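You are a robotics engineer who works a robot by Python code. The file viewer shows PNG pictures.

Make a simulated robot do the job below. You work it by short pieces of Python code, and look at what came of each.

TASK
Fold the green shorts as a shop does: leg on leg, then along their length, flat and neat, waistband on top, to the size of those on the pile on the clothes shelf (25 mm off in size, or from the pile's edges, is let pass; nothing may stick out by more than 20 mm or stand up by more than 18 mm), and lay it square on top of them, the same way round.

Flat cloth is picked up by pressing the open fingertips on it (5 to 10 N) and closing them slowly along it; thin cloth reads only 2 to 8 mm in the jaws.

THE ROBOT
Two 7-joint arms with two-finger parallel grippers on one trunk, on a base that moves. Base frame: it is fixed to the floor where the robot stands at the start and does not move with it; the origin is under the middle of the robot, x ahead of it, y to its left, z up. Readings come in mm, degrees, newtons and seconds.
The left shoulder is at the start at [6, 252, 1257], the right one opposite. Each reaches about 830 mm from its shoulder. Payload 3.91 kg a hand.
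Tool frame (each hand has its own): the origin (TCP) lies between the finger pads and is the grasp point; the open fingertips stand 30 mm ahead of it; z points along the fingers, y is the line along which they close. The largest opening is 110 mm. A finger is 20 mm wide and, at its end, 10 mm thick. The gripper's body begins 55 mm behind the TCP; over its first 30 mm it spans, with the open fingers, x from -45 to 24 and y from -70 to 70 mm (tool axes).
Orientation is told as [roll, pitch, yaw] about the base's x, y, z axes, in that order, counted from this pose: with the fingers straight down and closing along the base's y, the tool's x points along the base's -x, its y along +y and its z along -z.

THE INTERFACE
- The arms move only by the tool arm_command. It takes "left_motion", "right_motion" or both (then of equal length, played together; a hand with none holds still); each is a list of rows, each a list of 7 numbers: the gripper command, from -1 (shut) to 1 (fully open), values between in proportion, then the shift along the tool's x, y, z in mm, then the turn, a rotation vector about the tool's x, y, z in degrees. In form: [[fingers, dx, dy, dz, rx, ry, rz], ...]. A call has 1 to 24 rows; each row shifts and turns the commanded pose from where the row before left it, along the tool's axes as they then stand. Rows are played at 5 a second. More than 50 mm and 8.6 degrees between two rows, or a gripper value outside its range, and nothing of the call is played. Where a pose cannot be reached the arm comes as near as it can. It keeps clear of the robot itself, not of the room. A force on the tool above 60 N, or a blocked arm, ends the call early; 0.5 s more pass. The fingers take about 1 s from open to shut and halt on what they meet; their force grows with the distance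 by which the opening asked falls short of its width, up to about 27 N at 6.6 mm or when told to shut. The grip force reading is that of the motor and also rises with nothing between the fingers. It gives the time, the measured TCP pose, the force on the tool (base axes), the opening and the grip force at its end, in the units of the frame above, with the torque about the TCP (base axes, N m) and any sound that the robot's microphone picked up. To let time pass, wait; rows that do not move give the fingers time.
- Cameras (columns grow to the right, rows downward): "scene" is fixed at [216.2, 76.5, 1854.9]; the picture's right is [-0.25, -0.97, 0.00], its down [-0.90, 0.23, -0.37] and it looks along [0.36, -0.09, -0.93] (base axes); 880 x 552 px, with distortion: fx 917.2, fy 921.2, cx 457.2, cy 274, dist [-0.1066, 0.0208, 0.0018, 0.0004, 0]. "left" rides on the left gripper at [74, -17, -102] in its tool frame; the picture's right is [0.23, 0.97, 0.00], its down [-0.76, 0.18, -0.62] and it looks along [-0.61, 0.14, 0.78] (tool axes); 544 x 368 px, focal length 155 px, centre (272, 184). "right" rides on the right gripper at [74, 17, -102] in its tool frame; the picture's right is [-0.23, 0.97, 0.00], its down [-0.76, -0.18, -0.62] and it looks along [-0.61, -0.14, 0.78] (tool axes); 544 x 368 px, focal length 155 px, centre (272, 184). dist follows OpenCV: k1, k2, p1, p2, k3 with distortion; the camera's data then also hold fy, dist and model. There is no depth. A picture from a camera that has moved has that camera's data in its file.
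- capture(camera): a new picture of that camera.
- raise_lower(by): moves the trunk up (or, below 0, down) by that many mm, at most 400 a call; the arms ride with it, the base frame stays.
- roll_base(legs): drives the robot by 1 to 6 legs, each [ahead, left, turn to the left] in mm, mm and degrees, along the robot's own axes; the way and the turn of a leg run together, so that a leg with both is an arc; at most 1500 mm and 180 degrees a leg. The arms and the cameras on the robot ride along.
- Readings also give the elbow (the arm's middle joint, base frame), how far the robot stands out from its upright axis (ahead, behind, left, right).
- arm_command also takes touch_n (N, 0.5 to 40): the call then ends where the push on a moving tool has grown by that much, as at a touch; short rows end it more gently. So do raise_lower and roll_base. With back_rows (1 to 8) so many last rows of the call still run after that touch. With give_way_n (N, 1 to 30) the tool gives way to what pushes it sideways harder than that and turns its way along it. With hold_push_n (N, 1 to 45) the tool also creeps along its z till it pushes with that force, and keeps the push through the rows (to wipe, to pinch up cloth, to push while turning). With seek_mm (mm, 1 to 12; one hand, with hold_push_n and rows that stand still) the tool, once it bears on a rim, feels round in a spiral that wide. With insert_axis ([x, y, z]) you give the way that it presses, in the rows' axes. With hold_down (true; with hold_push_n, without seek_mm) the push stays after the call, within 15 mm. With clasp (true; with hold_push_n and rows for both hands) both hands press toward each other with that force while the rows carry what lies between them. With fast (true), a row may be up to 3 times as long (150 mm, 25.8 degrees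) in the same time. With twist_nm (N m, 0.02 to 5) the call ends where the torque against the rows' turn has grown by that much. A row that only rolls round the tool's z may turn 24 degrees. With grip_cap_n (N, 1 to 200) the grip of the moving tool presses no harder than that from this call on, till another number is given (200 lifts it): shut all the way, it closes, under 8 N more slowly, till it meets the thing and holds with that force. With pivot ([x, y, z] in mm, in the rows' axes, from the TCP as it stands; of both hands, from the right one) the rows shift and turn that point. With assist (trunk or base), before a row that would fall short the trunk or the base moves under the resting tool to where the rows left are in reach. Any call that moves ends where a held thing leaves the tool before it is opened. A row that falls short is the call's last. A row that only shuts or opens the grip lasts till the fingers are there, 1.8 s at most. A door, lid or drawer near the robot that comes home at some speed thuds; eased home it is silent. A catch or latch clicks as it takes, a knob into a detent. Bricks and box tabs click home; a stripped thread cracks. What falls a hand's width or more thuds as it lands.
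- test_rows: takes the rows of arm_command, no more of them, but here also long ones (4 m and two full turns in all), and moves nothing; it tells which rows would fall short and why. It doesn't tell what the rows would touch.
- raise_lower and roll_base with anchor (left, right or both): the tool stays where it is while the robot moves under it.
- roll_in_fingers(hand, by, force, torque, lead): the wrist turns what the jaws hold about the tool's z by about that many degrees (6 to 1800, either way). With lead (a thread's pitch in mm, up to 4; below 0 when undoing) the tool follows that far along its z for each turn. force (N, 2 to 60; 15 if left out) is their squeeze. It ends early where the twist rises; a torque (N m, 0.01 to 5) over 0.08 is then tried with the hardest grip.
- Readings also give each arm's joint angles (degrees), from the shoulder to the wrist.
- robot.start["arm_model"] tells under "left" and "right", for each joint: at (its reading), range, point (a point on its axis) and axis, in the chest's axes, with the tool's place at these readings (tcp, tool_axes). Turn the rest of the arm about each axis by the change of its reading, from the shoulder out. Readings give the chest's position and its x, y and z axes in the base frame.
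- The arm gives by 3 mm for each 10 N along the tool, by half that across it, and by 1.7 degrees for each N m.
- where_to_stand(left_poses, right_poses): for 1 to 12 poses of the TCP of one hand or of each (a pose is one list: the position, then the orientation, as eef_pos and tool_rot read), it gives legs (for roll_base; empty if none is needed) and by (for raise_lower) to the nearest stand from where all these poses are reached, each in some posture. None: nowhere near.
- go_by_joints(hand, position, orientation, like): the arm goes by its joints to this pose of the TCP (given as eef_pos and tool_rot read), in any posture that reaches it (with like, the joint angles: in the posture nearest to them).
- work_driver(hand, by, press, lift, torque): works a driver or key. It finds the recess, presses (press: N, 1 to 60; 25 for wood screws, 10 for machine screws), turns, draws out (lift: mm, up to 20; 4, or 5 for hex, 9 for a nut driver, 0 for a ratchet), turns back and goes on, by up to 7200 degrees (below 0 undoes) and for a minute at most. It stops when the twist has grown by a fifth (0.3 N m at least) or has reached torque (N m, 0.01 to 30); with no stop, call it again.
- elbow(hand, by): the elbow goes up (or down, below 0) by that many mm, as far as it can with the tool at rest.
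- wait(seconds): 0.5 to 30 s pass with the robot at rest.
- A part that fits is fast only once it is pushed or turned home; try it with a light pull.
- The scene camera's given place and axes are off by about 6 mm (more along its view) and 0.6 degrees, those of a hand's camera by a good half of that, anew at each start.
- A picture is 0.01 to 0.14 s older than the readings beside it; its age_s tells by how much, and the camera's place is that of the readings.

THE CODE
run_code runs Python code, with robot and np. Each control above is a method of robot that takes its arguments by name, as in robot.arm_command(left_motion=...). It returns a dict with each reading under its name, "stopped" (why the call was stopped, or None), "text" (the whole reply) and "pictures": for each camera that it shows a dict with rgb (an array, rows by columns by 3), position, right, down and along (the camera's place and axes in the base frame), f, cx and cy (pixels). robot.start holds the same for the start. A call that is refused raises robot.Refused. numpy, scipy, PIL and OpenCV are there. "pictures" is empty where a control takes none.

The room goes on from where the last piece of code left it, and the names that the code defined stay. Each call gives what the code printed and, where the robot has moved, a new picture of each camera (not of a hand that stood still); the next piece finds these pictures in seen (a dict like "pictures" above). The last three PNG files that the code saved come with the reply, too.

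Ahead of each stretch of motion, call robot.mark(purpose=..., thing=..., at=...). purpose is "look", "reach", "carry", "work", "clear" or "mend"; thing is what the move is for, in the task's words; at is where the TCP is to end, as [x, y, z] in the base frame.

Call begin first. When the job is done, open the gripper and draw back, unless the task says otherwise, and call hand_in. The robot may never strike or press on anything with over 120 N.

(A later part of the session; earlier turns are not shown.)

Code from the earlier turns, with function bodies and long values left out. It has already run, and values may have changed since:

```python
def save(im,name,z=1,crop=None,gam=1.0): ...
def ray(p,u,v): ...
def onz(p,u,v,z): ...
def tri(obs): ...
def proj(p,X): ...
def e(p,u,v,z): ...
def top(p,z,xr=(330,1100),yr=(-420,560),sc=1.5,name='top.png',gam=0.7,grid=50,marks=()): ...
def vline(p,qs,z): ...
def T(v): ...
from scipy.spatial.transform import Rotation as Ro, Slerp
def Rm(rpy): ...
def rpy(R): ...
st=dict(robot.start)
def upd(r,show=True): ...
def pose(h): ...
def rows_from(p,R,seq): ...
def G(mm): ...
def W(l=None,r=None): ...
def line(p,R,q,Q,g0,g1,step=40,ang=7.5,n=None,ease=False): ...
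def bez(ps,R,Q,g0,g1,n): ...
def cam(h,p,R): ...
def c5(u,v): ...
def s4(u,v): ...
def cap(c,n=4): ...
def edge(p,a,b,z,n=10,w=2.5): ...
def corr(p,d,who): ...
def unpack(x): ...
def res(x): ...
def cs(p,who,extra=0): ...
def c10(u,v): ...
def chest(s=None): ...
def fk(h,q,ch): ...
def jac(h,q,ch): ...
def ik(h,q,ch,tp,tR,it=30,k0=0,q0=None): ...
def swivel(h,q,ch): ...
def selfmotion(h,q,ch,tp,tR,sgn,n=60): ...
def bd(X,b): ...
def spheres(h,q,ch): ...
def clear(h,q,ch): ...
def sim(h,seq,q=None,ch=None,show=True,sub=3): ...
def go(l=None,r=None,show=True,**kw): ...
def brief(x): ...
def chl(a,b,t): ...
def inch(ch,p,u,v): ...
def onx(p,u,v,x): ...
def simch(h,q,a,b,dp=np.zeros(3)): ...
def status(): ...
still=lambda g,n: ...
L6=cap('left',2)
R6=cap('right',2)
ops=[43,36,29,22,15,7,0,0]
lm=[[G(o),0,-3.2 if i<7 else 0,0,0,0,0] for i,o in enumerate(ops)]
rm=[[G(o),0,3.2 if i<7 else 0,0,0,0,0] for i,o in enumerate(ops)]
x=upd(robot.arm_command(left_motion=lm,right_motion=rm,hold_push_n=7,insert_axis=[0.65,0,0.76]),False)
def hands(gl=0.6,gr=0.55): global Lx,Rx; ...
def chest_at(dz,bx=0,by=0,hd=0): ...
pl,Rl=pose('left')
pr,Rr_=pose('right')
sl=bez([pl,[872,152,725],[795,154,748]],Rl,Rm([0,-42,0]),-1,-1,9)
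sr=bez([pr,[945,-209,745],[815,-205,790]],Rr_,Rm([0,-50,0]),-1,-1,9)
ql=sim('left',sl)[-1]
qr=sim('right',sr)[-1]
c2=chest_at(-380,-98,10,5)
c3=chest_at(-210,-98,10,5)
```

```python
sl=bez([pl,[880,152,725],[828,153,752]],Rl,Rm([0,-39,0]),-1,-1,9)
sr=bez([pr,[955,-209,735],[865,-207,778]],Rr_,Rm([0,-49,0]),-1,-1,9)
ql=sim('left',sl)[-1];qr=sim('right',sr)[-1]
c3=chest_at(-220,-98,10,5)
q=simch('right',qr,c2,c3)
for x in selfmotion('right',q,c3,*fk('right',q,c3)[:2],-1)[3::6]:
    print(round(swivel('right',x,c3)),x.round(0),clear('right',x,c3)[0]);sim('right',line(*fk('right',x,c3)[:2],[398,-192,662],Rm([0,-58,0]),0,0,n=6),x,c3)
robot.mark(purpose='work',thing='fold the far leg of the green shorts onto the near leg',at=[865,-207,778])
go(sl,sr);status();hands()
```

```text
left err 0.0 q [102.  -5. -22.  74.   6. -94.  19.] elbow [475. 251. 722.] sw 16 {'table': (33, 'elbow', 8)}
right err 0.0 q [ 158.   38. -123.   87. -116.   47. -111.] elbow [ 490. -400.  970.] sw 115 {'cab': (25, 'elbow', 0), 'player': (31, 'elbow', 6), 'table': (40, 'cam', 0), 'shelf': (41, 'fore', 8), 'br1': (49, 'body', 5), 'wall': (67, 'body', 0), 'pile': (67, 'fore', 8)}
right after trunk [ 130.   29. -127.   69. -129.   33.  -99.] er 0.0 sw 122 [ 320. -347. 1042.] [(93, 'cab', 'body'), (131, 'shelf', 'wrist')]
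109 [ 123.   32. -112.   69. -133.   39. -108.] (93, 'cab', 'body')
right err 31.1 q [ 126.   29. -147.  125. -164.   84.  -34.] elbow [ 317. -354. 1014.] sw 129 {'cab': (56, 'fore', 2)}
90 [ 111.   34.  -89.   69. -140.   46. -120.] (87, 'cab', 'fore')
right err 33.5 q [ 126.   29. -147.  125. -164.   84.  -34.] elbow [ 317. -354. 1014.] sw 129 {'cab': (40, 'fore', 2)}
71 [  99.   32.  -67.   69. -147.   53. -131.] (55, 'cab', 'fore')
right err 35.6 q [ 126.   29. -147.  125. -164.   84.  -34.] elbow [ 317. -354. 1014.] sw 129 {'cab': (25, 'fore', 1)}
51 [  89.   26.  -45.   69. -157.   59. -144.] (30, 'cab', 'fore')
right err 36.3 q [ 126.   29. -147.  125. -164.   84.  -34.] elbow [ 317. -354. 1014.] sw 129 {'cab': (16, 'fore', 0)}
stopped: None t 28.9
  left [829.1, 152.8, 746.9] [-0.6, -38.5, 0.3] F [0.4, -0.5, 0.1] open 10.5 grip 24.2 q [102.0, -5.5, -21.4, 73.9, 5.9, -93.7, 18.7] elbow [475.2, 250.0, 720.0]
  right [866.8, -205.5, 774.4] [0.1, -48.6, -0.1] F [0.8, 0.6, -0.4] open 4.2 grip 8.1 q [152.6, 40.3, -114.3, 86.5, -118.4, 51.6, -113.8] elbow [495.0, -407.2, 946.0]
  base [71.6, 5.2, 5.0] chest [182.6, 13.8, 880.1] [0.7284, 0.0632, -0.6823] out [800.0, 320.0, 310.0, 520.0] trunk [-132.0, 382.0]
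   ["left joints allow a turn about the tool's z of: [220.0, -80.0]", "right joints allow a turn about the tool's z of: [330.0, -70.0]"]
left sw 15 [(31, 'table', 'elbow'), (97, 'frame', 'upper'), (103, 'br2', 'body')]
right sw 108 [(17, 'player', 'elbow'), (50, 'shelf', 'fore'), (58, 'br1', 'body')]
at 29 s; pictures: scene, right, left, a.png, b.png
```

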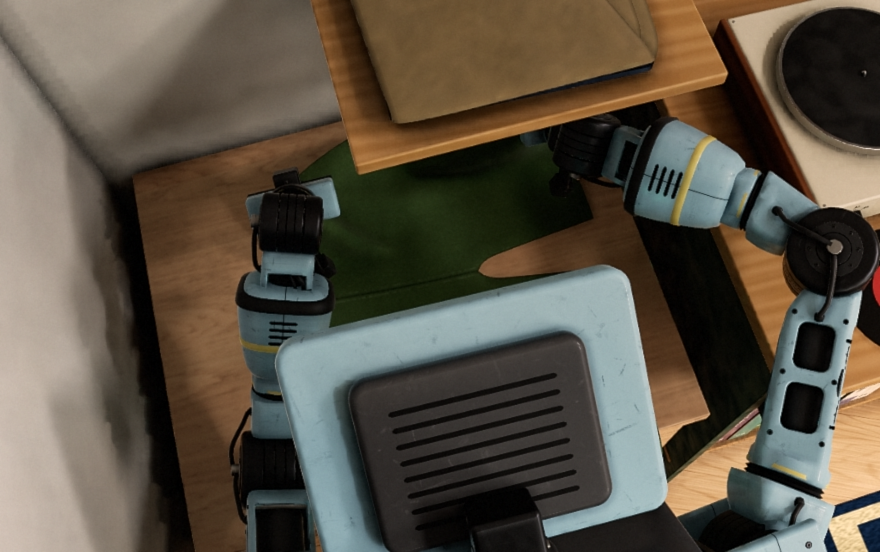

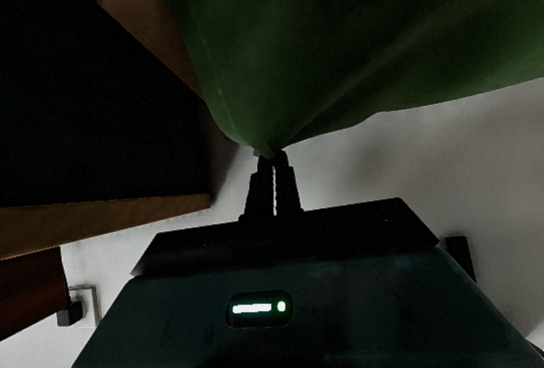

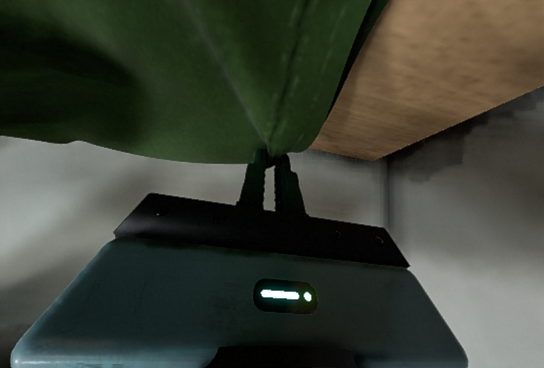

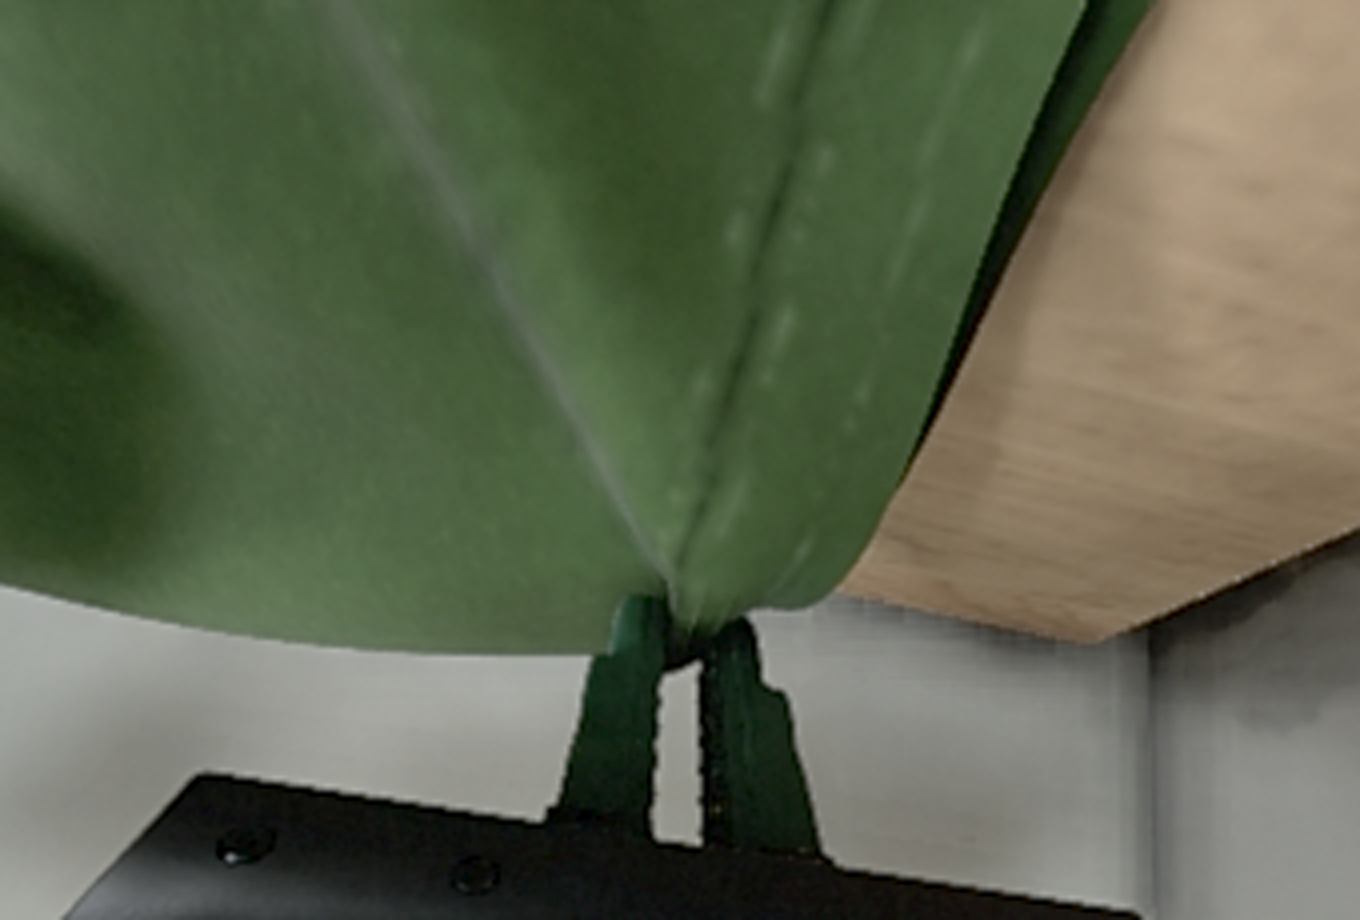

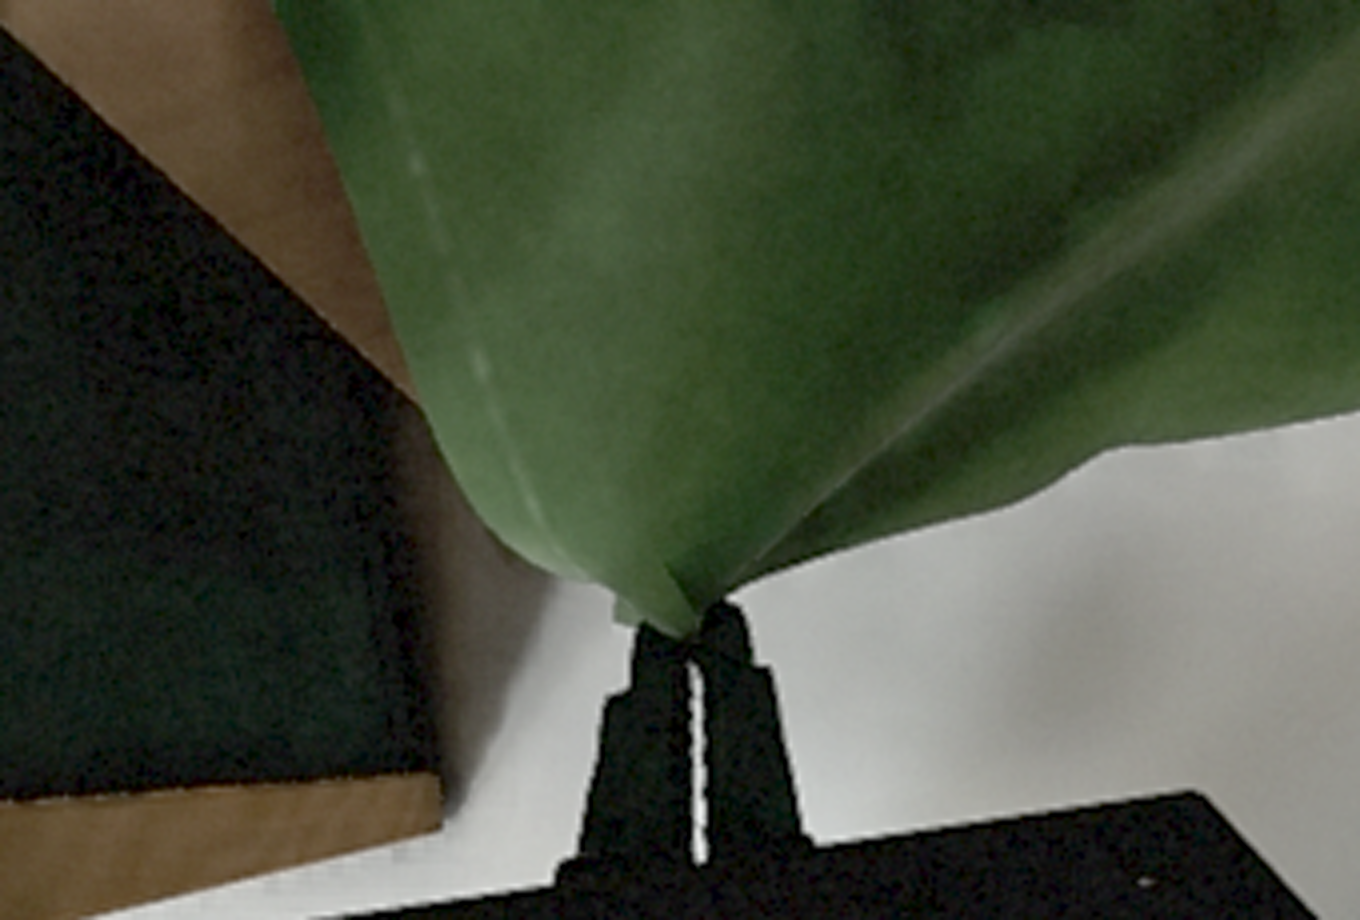

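```python
robot.mark(purpose='work',thing='fold the far leg of the green shorts onto the near leg',at=[697,-203,775])
x=upd(robot.roll_base(legs=[[-170,17,0]]),False);brief(x);status()
chb=chest();bx,by,hd=st['robot x, y, heading']
for dz in(-380,-300,-220):
  c3=chest_at(dz,bx,by,hd);q=simch('right',st['right_joint angles'],chb,c3)
  for pt,yw in((-30,0),(-42,0),(-55,0),(-50,15),(-55,30)):
    print(dz,pt,yw,end=' ');sim('right',line(*fk('right',q,c3)[:2],[398,-192,665],Rm([0,pt,yw]),0,0,n=8),q,c3)
print(robot.where_to_stand(left_poses=[[515,162,665,0,-50,0]],right_poses=[[398,-192,662,0,-55,0]])['text'])
hands()
```

```text
stopped: None t 31.1
  left [656.7, 153.6, 746.7] [-0.6, -38.5, 0.1] F [-0.1, 0.0, -0.1] open 10.5 grip 24.3 q [102.0, -5.5, -21.4, 73.8, 5.9, -93.6, 18.7] elbow [302.9, 250.9, 720.0]
  right [693.2, -204.9, 773.8] [0.3, -48.2, -0.4] F [0.7, 0.5, -0.6] open 4.2 grip 7.8 q [152.6, 40.3, -114.2, 86.4, -117.9, 51.5, -114.1] elbow [321.1, -406.0, 945.9]
  base [-98.1, 5.9, 5.0] chest [9.6, 15.8, 880.2] [0.7284, 0.0621, -0.6824] out [800.0, 320.0, 310.0, 520.0] trunk [-133.0, 382.0]
left sw 15 [(62, 'table', 'fore'), (97, 'frame', 'elbow'), (111, 'lwall', 'elbow')]
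right sw 108 [(78, 'cab', 'fore'), (111, 'player', 'fore'), (133, 'shelf', 'wrist')]
right after trunk [ 153.   41. -114.   87. -118.   52. -114.] er 0.0 sw 108 [ 323. -408.  946.] [(78, 'cab', 'fore'), (109, 'player', 'fore')]
-380 -30 0 right err 0.0 q [ 153.   58. -121.  143. -126.   75.  -83.] elbow [ 264. -484.  920.] sw 105 {'cab': (45, 'fore', 5)}
-380 -42 0 right err 30.0 q [ 148.   58. -123.  144. -145.   81.  -75.] elbow [ 265. -486.  902.] sw 105 {'cab': (37, 'fore', 4)}
-380 -55 0 right err 49.9 q [ 146.   56. -131.  144. -164.   88.  -66.] elbow [ 277. -477.  895.] sw 110 {'cab': (27, 'fore', 4), 'table': (59, 'body', 7)}
-380 -50 15 right err 50.4 q [ 144.   70. -125.  144. -162.   67.  -89.] elbow [ 214. -524.  877.] sw 104 {'cab': (25, 'fore', 4)}
-380 -55 30 right err 32.0 q [ 138.   80. -120.  144. -164.   46. -106.] elbow [ 160. -549.  858.] sw 101 {'cab': (15, 'fore', 4), 'table': (61, 'body', 7)}
right after trunk [ 140.   36. -117.   79. -124.   44. -109.] er 0.0 sw 112 [ 318. -387.  990.] [(89, 'cab', 'body'), (122, 'player', 'fore')]
-300 -30 0 right err 0.0 q [ 136.   53. -124.  134. -140.   69.  -80.] elbow [ 263. -469.  960.] sw 108 {'cab': (63, 'fore', 5)}
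-300 -42 0 right err 0.0 q [ 130.   54. -125.  137. -159.   75.  -72.] elbow [ 260. -471.  937.] sw 107 {'cab': (53, 'fore', 5)}
-300 -55 0 right err 23.9 q [ 142.   39. -147.  139. -164.   83.  -46.] elbow [ 307. -407.  985.] sw 126 {'cab': (42, 'fore', 4)}
-300 -50 15 right err 27.3 q [  93.   67.  -89.  139. -164.   64.  -99.] elbow [ 176. -519.  857.] sw 91 {'cab': (40, 'fore', 4)}
-300 -55 30 right err 7.2 q [  49.   67.  -41.  136. -164.   44. -131.] elbow [  98. -529.  804.] sw 80 {'cab': (28, 'fore', 4)}
right after trunk [ 126.   31. -119.   69. -130.   36. -104.] er 0.0 sw 115 [ 316. -361. 1026.] [(89, 'cab', 'body'), (133, 'shelf', 'wrist')]
-220 -30 0 right err 0.0 q [ 120.   49. -125.  122. -150.   63.  -77.] elbow [ 261. -450.  993.] sw 110 {}
-220 -42 0 right err 13.9 q [ 119.   47. -131.  125. -164.   69.  -64.] elbow [ 266. -442.  987.] sw 114 {'cab': (68, 'fore', 5)}
-220 -55 0 right err 23.7 q [ 127.   31. -147.  126. -164.   81.  -37.] elbow [ 313. -368. 1018.] sw 129 {'cab': (63, 'fore', 3)}
-220 -50 15 right err 30.6 q [  26.   32.  -19.  125. -164.   58. -154.] elbow [   8. -406.  740.] sw 38 {'cab': (49, 'fore', 4)}
-220 -55 30 right err 6.0 q [  32.   51.  -30.  122. -164.   37. -150.] elbow [  43. -483.  805.] sw 65 {'cab': (29, 'fore', 4)}
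legs: []
by: 100.0
at 32 s; pictures: scene, right, left, a.png, b.png
```

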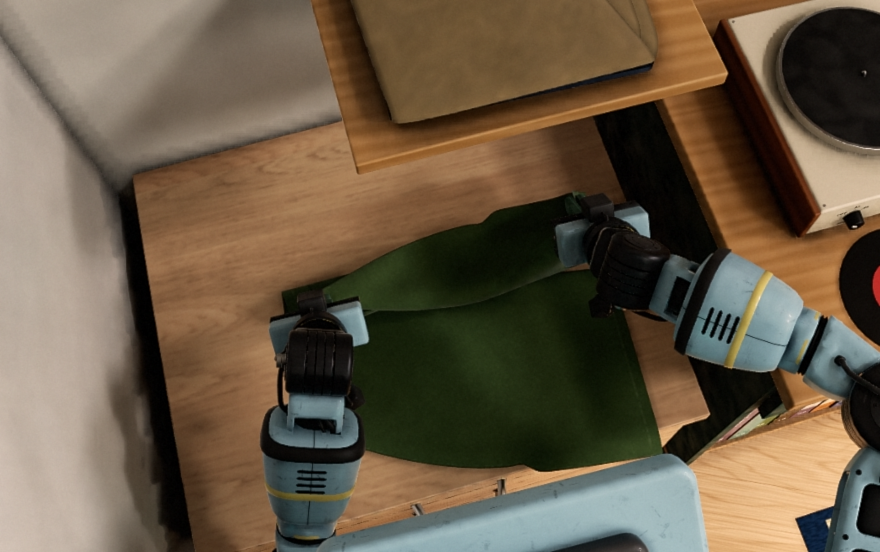

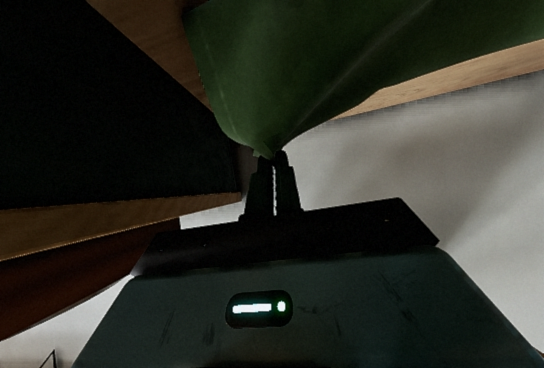

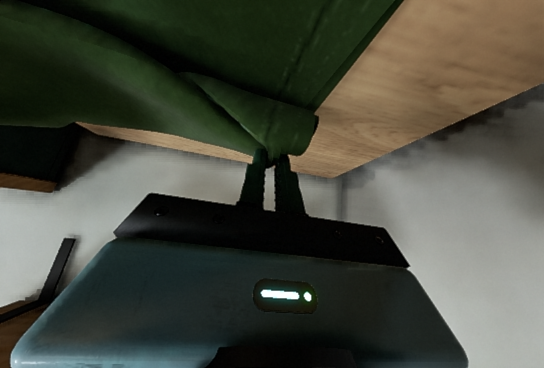

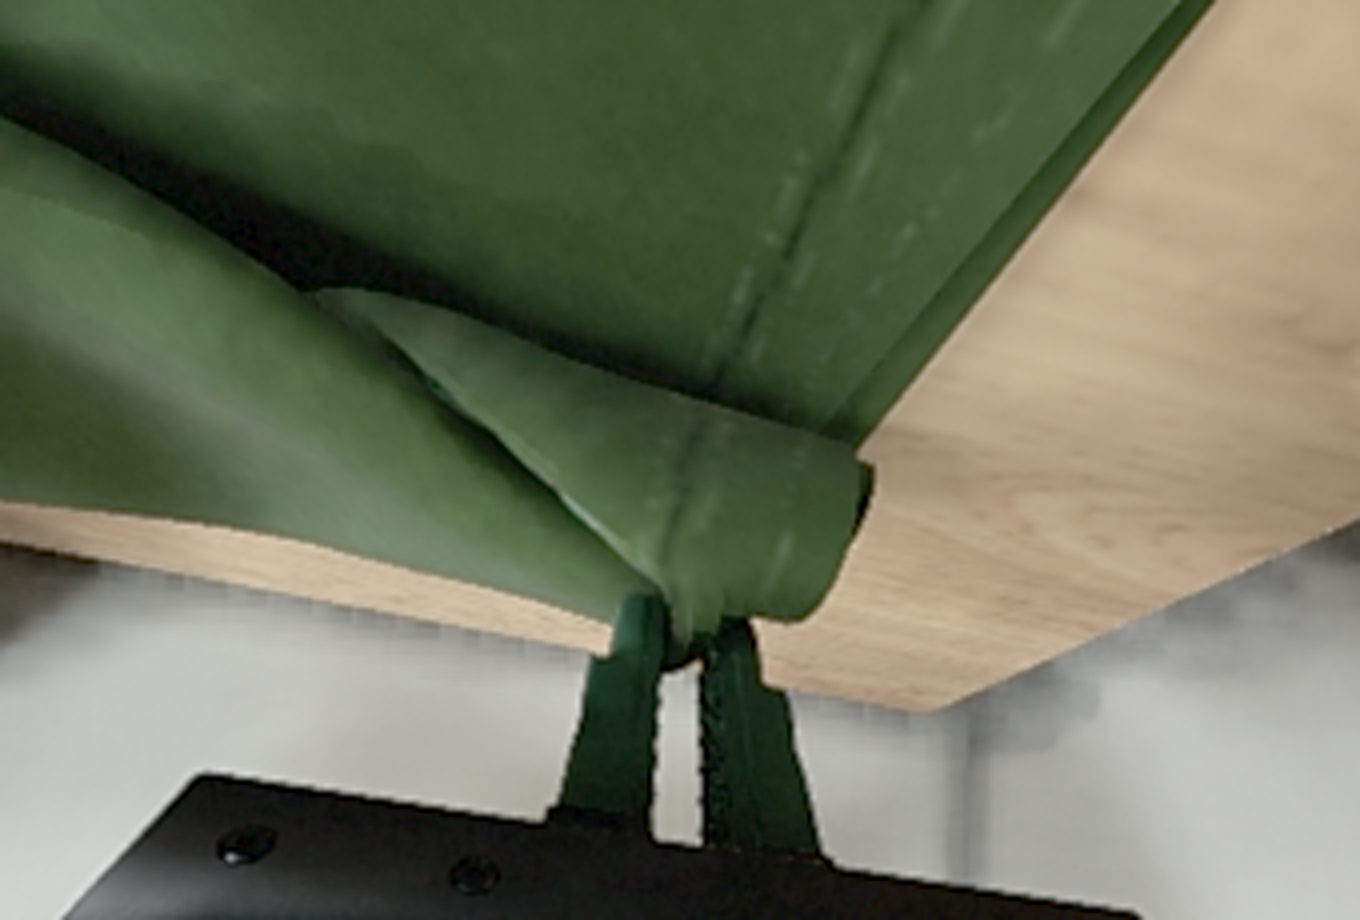

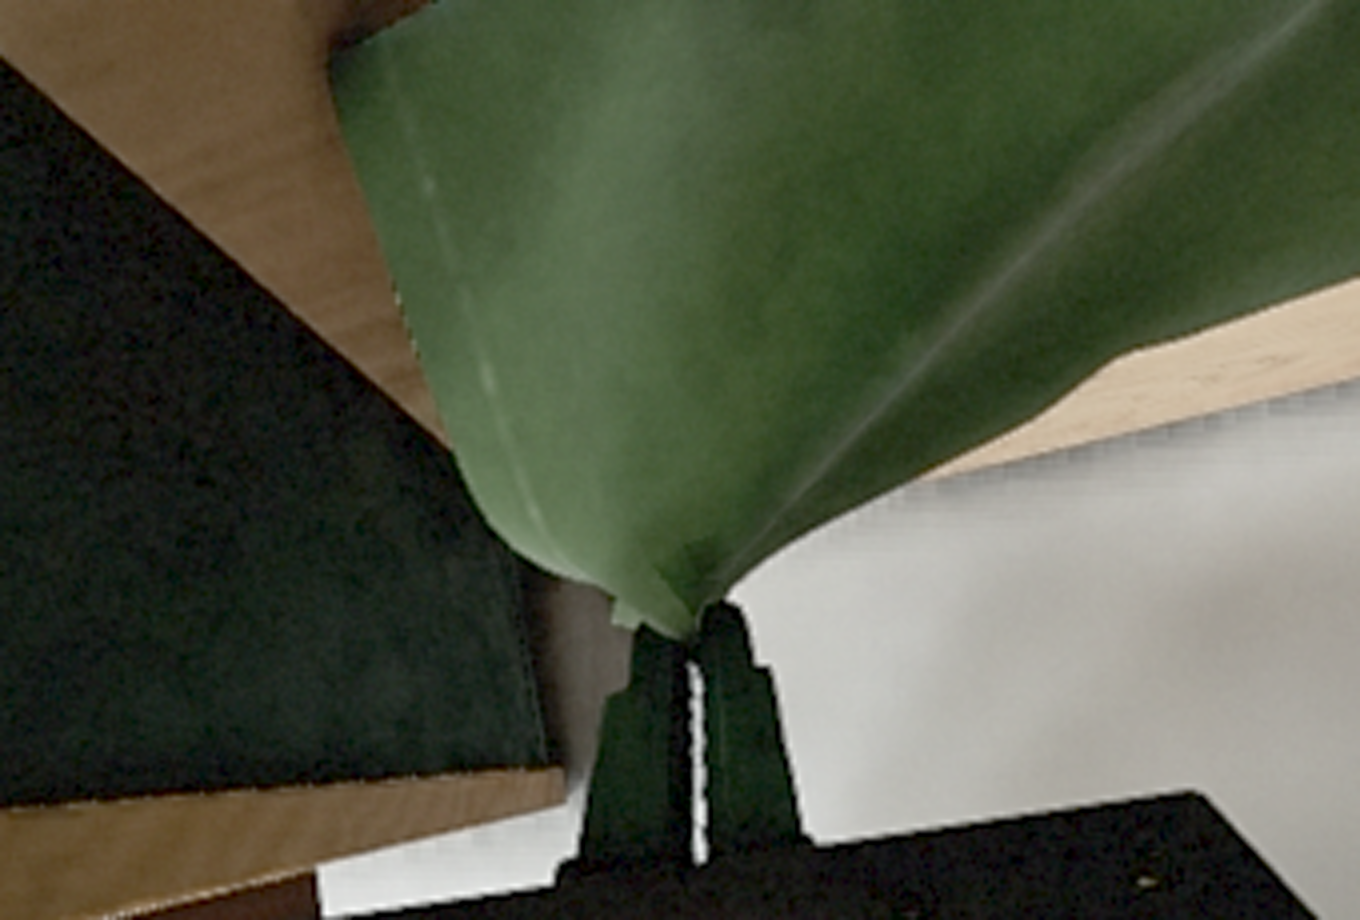

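```python
robot.mark(purpose='work',thing='fold the far leg of the green shorts onto the near leg',at=[500,-196,730])
x=upd(robot.raise_lower(by=80,anchor='both'),False);status()
pl,Rl=pose('left');pr,Rr_=pose('right')
sl=bez([pl,[625,157,745],[598,159,718]],Rl,Rm([0,-55,0]),-1,-1,9)
sr=bez([pr,[570,-200,785],[500,-196,732]],Rr_,Rm([0,-55,0]),-1,-1,9)
sim('left',sl);sim('right',sr+line(*sr[-1][1:],[440,-193,690],Rm([0,-55,0]),-1,-1))
t=robot.test_rows(left_motion=rows_from(pl,Rl,sl),right_motion=rows_from(pr,Rr_,sr))['text'];print(t)
def scn(z=624,name='c.png',xr=(350,850),yr=(-380,420),sc=2,gam=0.55):
    global Sx
    Sx=cs(cap('scene',3),'S');top(Sx,z,xr=xr,yr=yr,sc=sc,name=name,gam=gam)
if 'every row' in t:
    go(sl,sr);status();hands();scn()
```

```text
left sw 16 [(100, 'frame', 'elbow'), (124, 'lwall', 'elbow'), (124, 'table', 'fore')]
right sw 112 [(88, 'cab', 'body'), (122, 'player', 'fore'), (134, 'shelf', 'wrist')]
left err 0.0 q [ 73.   1. -27.  91.  -5. -71.  25.] elbow [191. 278. 694.] sw 17 {}
right err 22.9 q [ 142.   45. -141.  134. -164.   76.  -57.] elbow [ 286. -437.  987.] sw 121 {'cab': (57, 'fore', 9)}
every row is in reach
stopped: None t 36.3
  left [597.8, 159.1, 718.7] [-0.5, -54.9, 0.4] F [0.5, -0.3, 0.3] open 10.5 grip 24.6 q [73.0, 1.2, -26.9, 91.0, -4.3, -70.7, 24.5] elbow [190.1, 278.0, 694.3]
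  right [500.3, -195.8, 732.8] [-0.4, -55.1, 0.2] F [0.9, 0.8, -0.8] open 3.8 grip 7.5 q [135.5, 52.9, -120.8, 126.2, -161.5, 69.1, -76.6] elbow [264.1, -466.1, 965.2]
  base [-98.5, 5.9, 5.0] chest [-15.4, 13.8, 965.2] [0.7819, 0.0666, -0.6199] out [740.0, 320.0, 320.0, 580.0] trunk [-213.0, 302.0]
   ["left joints allow a turn about the tool's z of: [300.0, -60.0]", "right joints allow a turn about the tool's z of: [270.0, -110.0]"]
left sw 16 [(79, 'table', 'cam'), (104, 'frame', 'elbow'), (127, 'handles', 'cam')]
right sw 107 [(60, 'cab', 'fore'), (99, 'table', 'cam'), (183, 'handles', 'cam')]
at 37 s; pictures: scene, right, left, a.png, b.png, c.png
```

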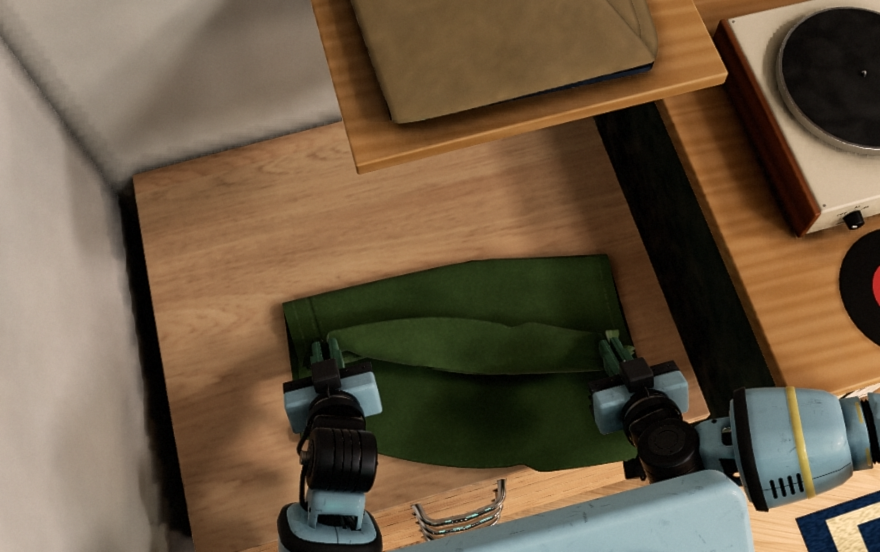

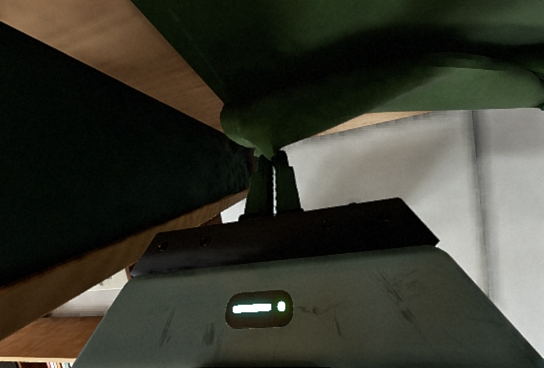

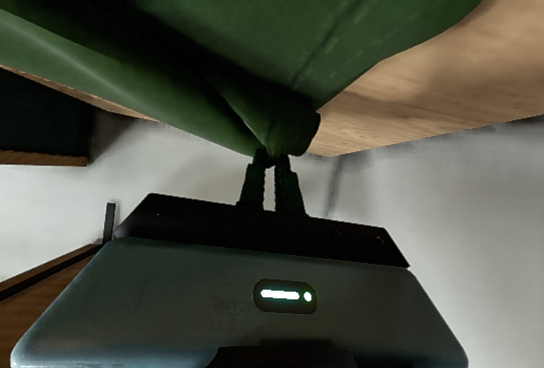

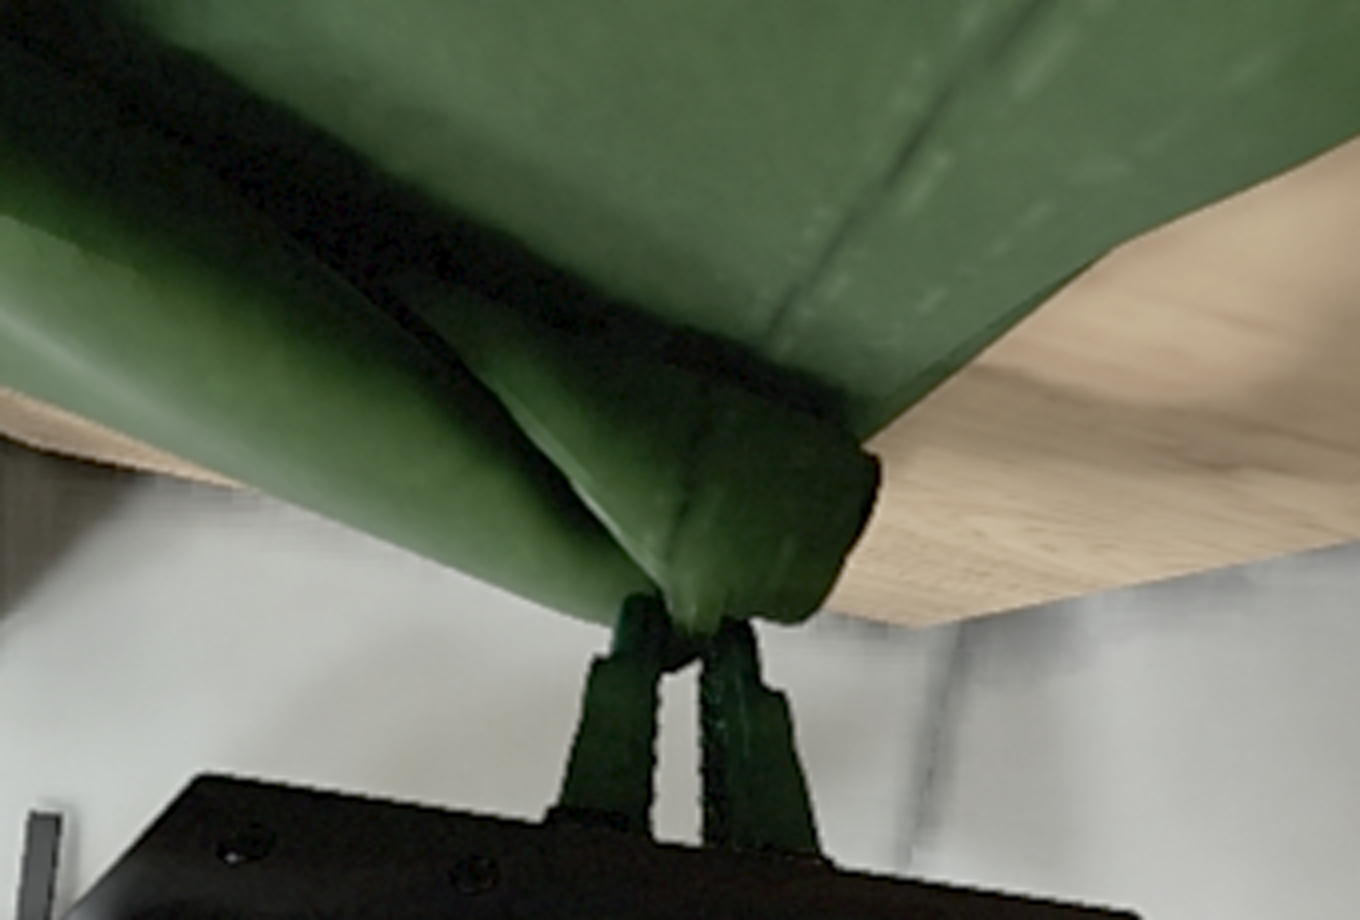

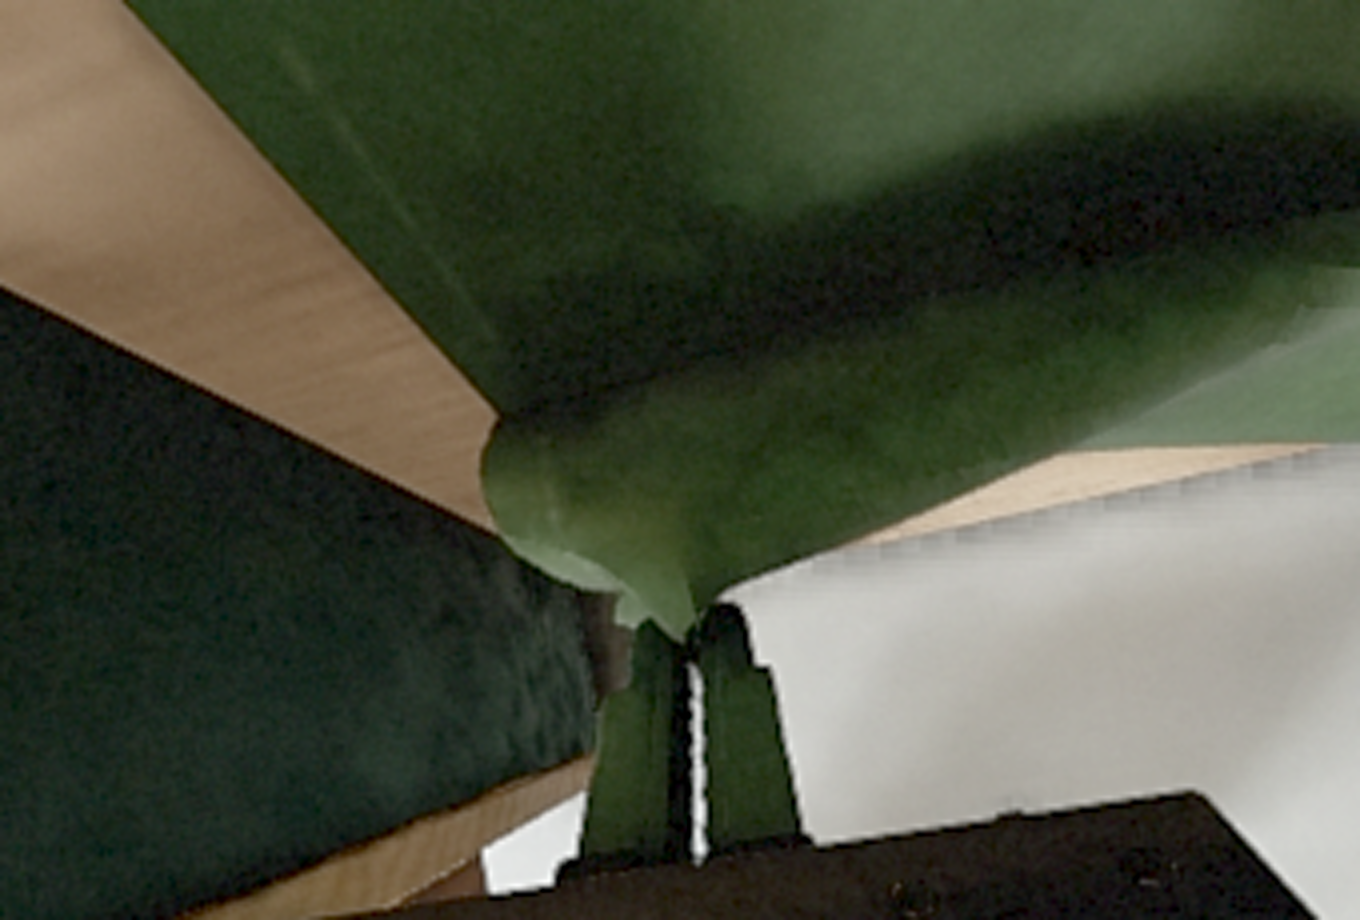

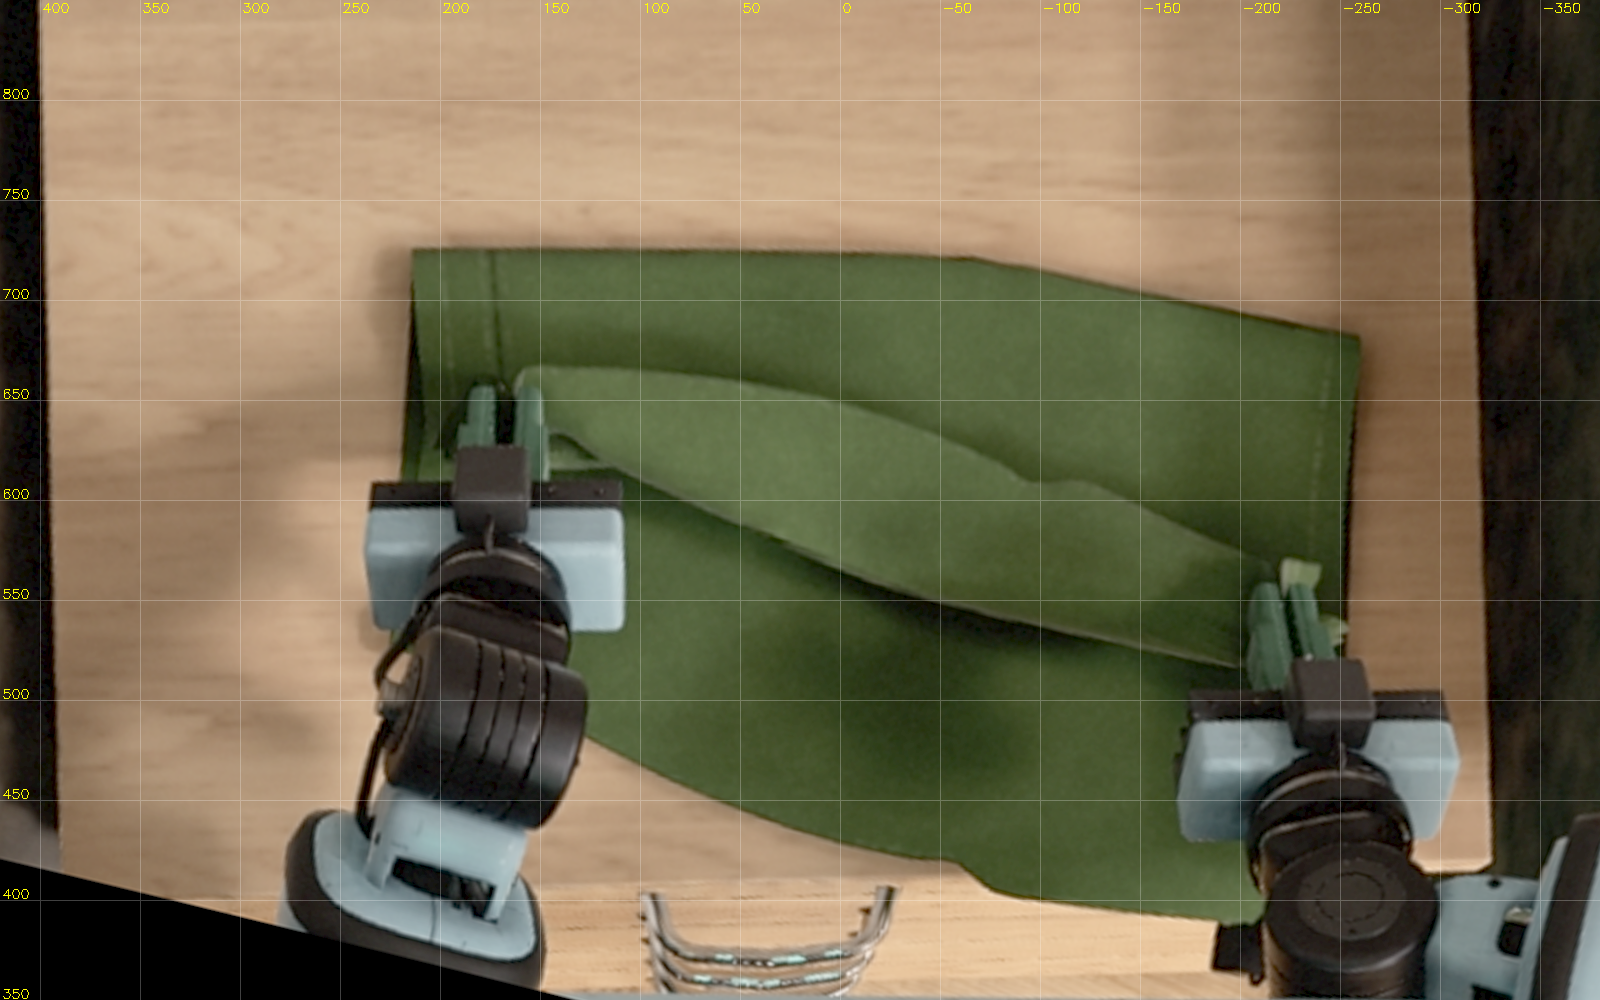

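```python
pl,Rl=pose('left');pr,Rr_=pose('right')
sl=line(pl,Rl,[567,163,705],Rm([0,-62,0]),-1,-1,n=5)
sr=line(pr,Rr_,[468,-200,712],Rm([0,-50,4]),-1,-1,n=5)
sim('left',sl);sim('right',sr)
t=robot.test_rows(left_motion=rows_from(pl,Rl,sl),right_motion=rows_from(pr,Rr_,sr))['text'];print(t)
if 'every row' in t:
    robot.mark(purpose='work',thing='fold the far leg of the green shorts onto the near leg',at=[468,-200,712])
    go(sl,sr);status();hands();scn()
```

```text
left err 0.0 q [ 65.   4. -28.  99. -10. -64.  28.] elbow [149. 290. 666.] sw 16 {'table': (50, 'cam', 4)}
right err 0.0 q [ 135.   56. -123.  130. -160.   65.  -80.] elbow [ 249. -481.  962.] sw 108 {'cab': (60, 'fore', 0)}
every row is in reach
stopped: None t 38.0
  left [566.6, 162.5, 705.2] [0.4, -62.0, -0.6] F [0.3, -0.5, 0.1] open 10.5 grip 25.0 q [64.5, 4.0, -28.3, 99.3, -10.2, -64.1, 27.1] elbow [148.1, 289.0, 666.1]
  right [467.3, -200.4, 711.6] [0.7, -50.1, 3.5] F [1.3, 0.8, -0.3] open 3.8 grip 8.0 q [134.7, 57.0, -122.4, 130.3, -160.6, 65.2, -79.8] elbow [247.0, -483.1, 959.0]
  base [-98.5, 5.9, 5.0] chest [-15.4, 13.7, 965.2] [0.7819, 0.0666, -0.6199] out [710.0, 320.0, 320.0, 590.0] trunk [-213.0, 302.0]
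   ["left joints allow a turn about the tool's z of: [310.0, -60.0]", "right joints allow a turn about the tool's z of: [300.0, -110.0]"]
left sw 16 [(49, 'table', 'cam'), (91, 'handles', 'cam'), (117, 'frame', 'fore')]
right sw 107 [(60, 'cab', 'fore'), (105, 'table', 'cam'), (184, 'handles', 'body')]
at 38 s; pictures: scene, right, left, a.png, b.png, c.png
```

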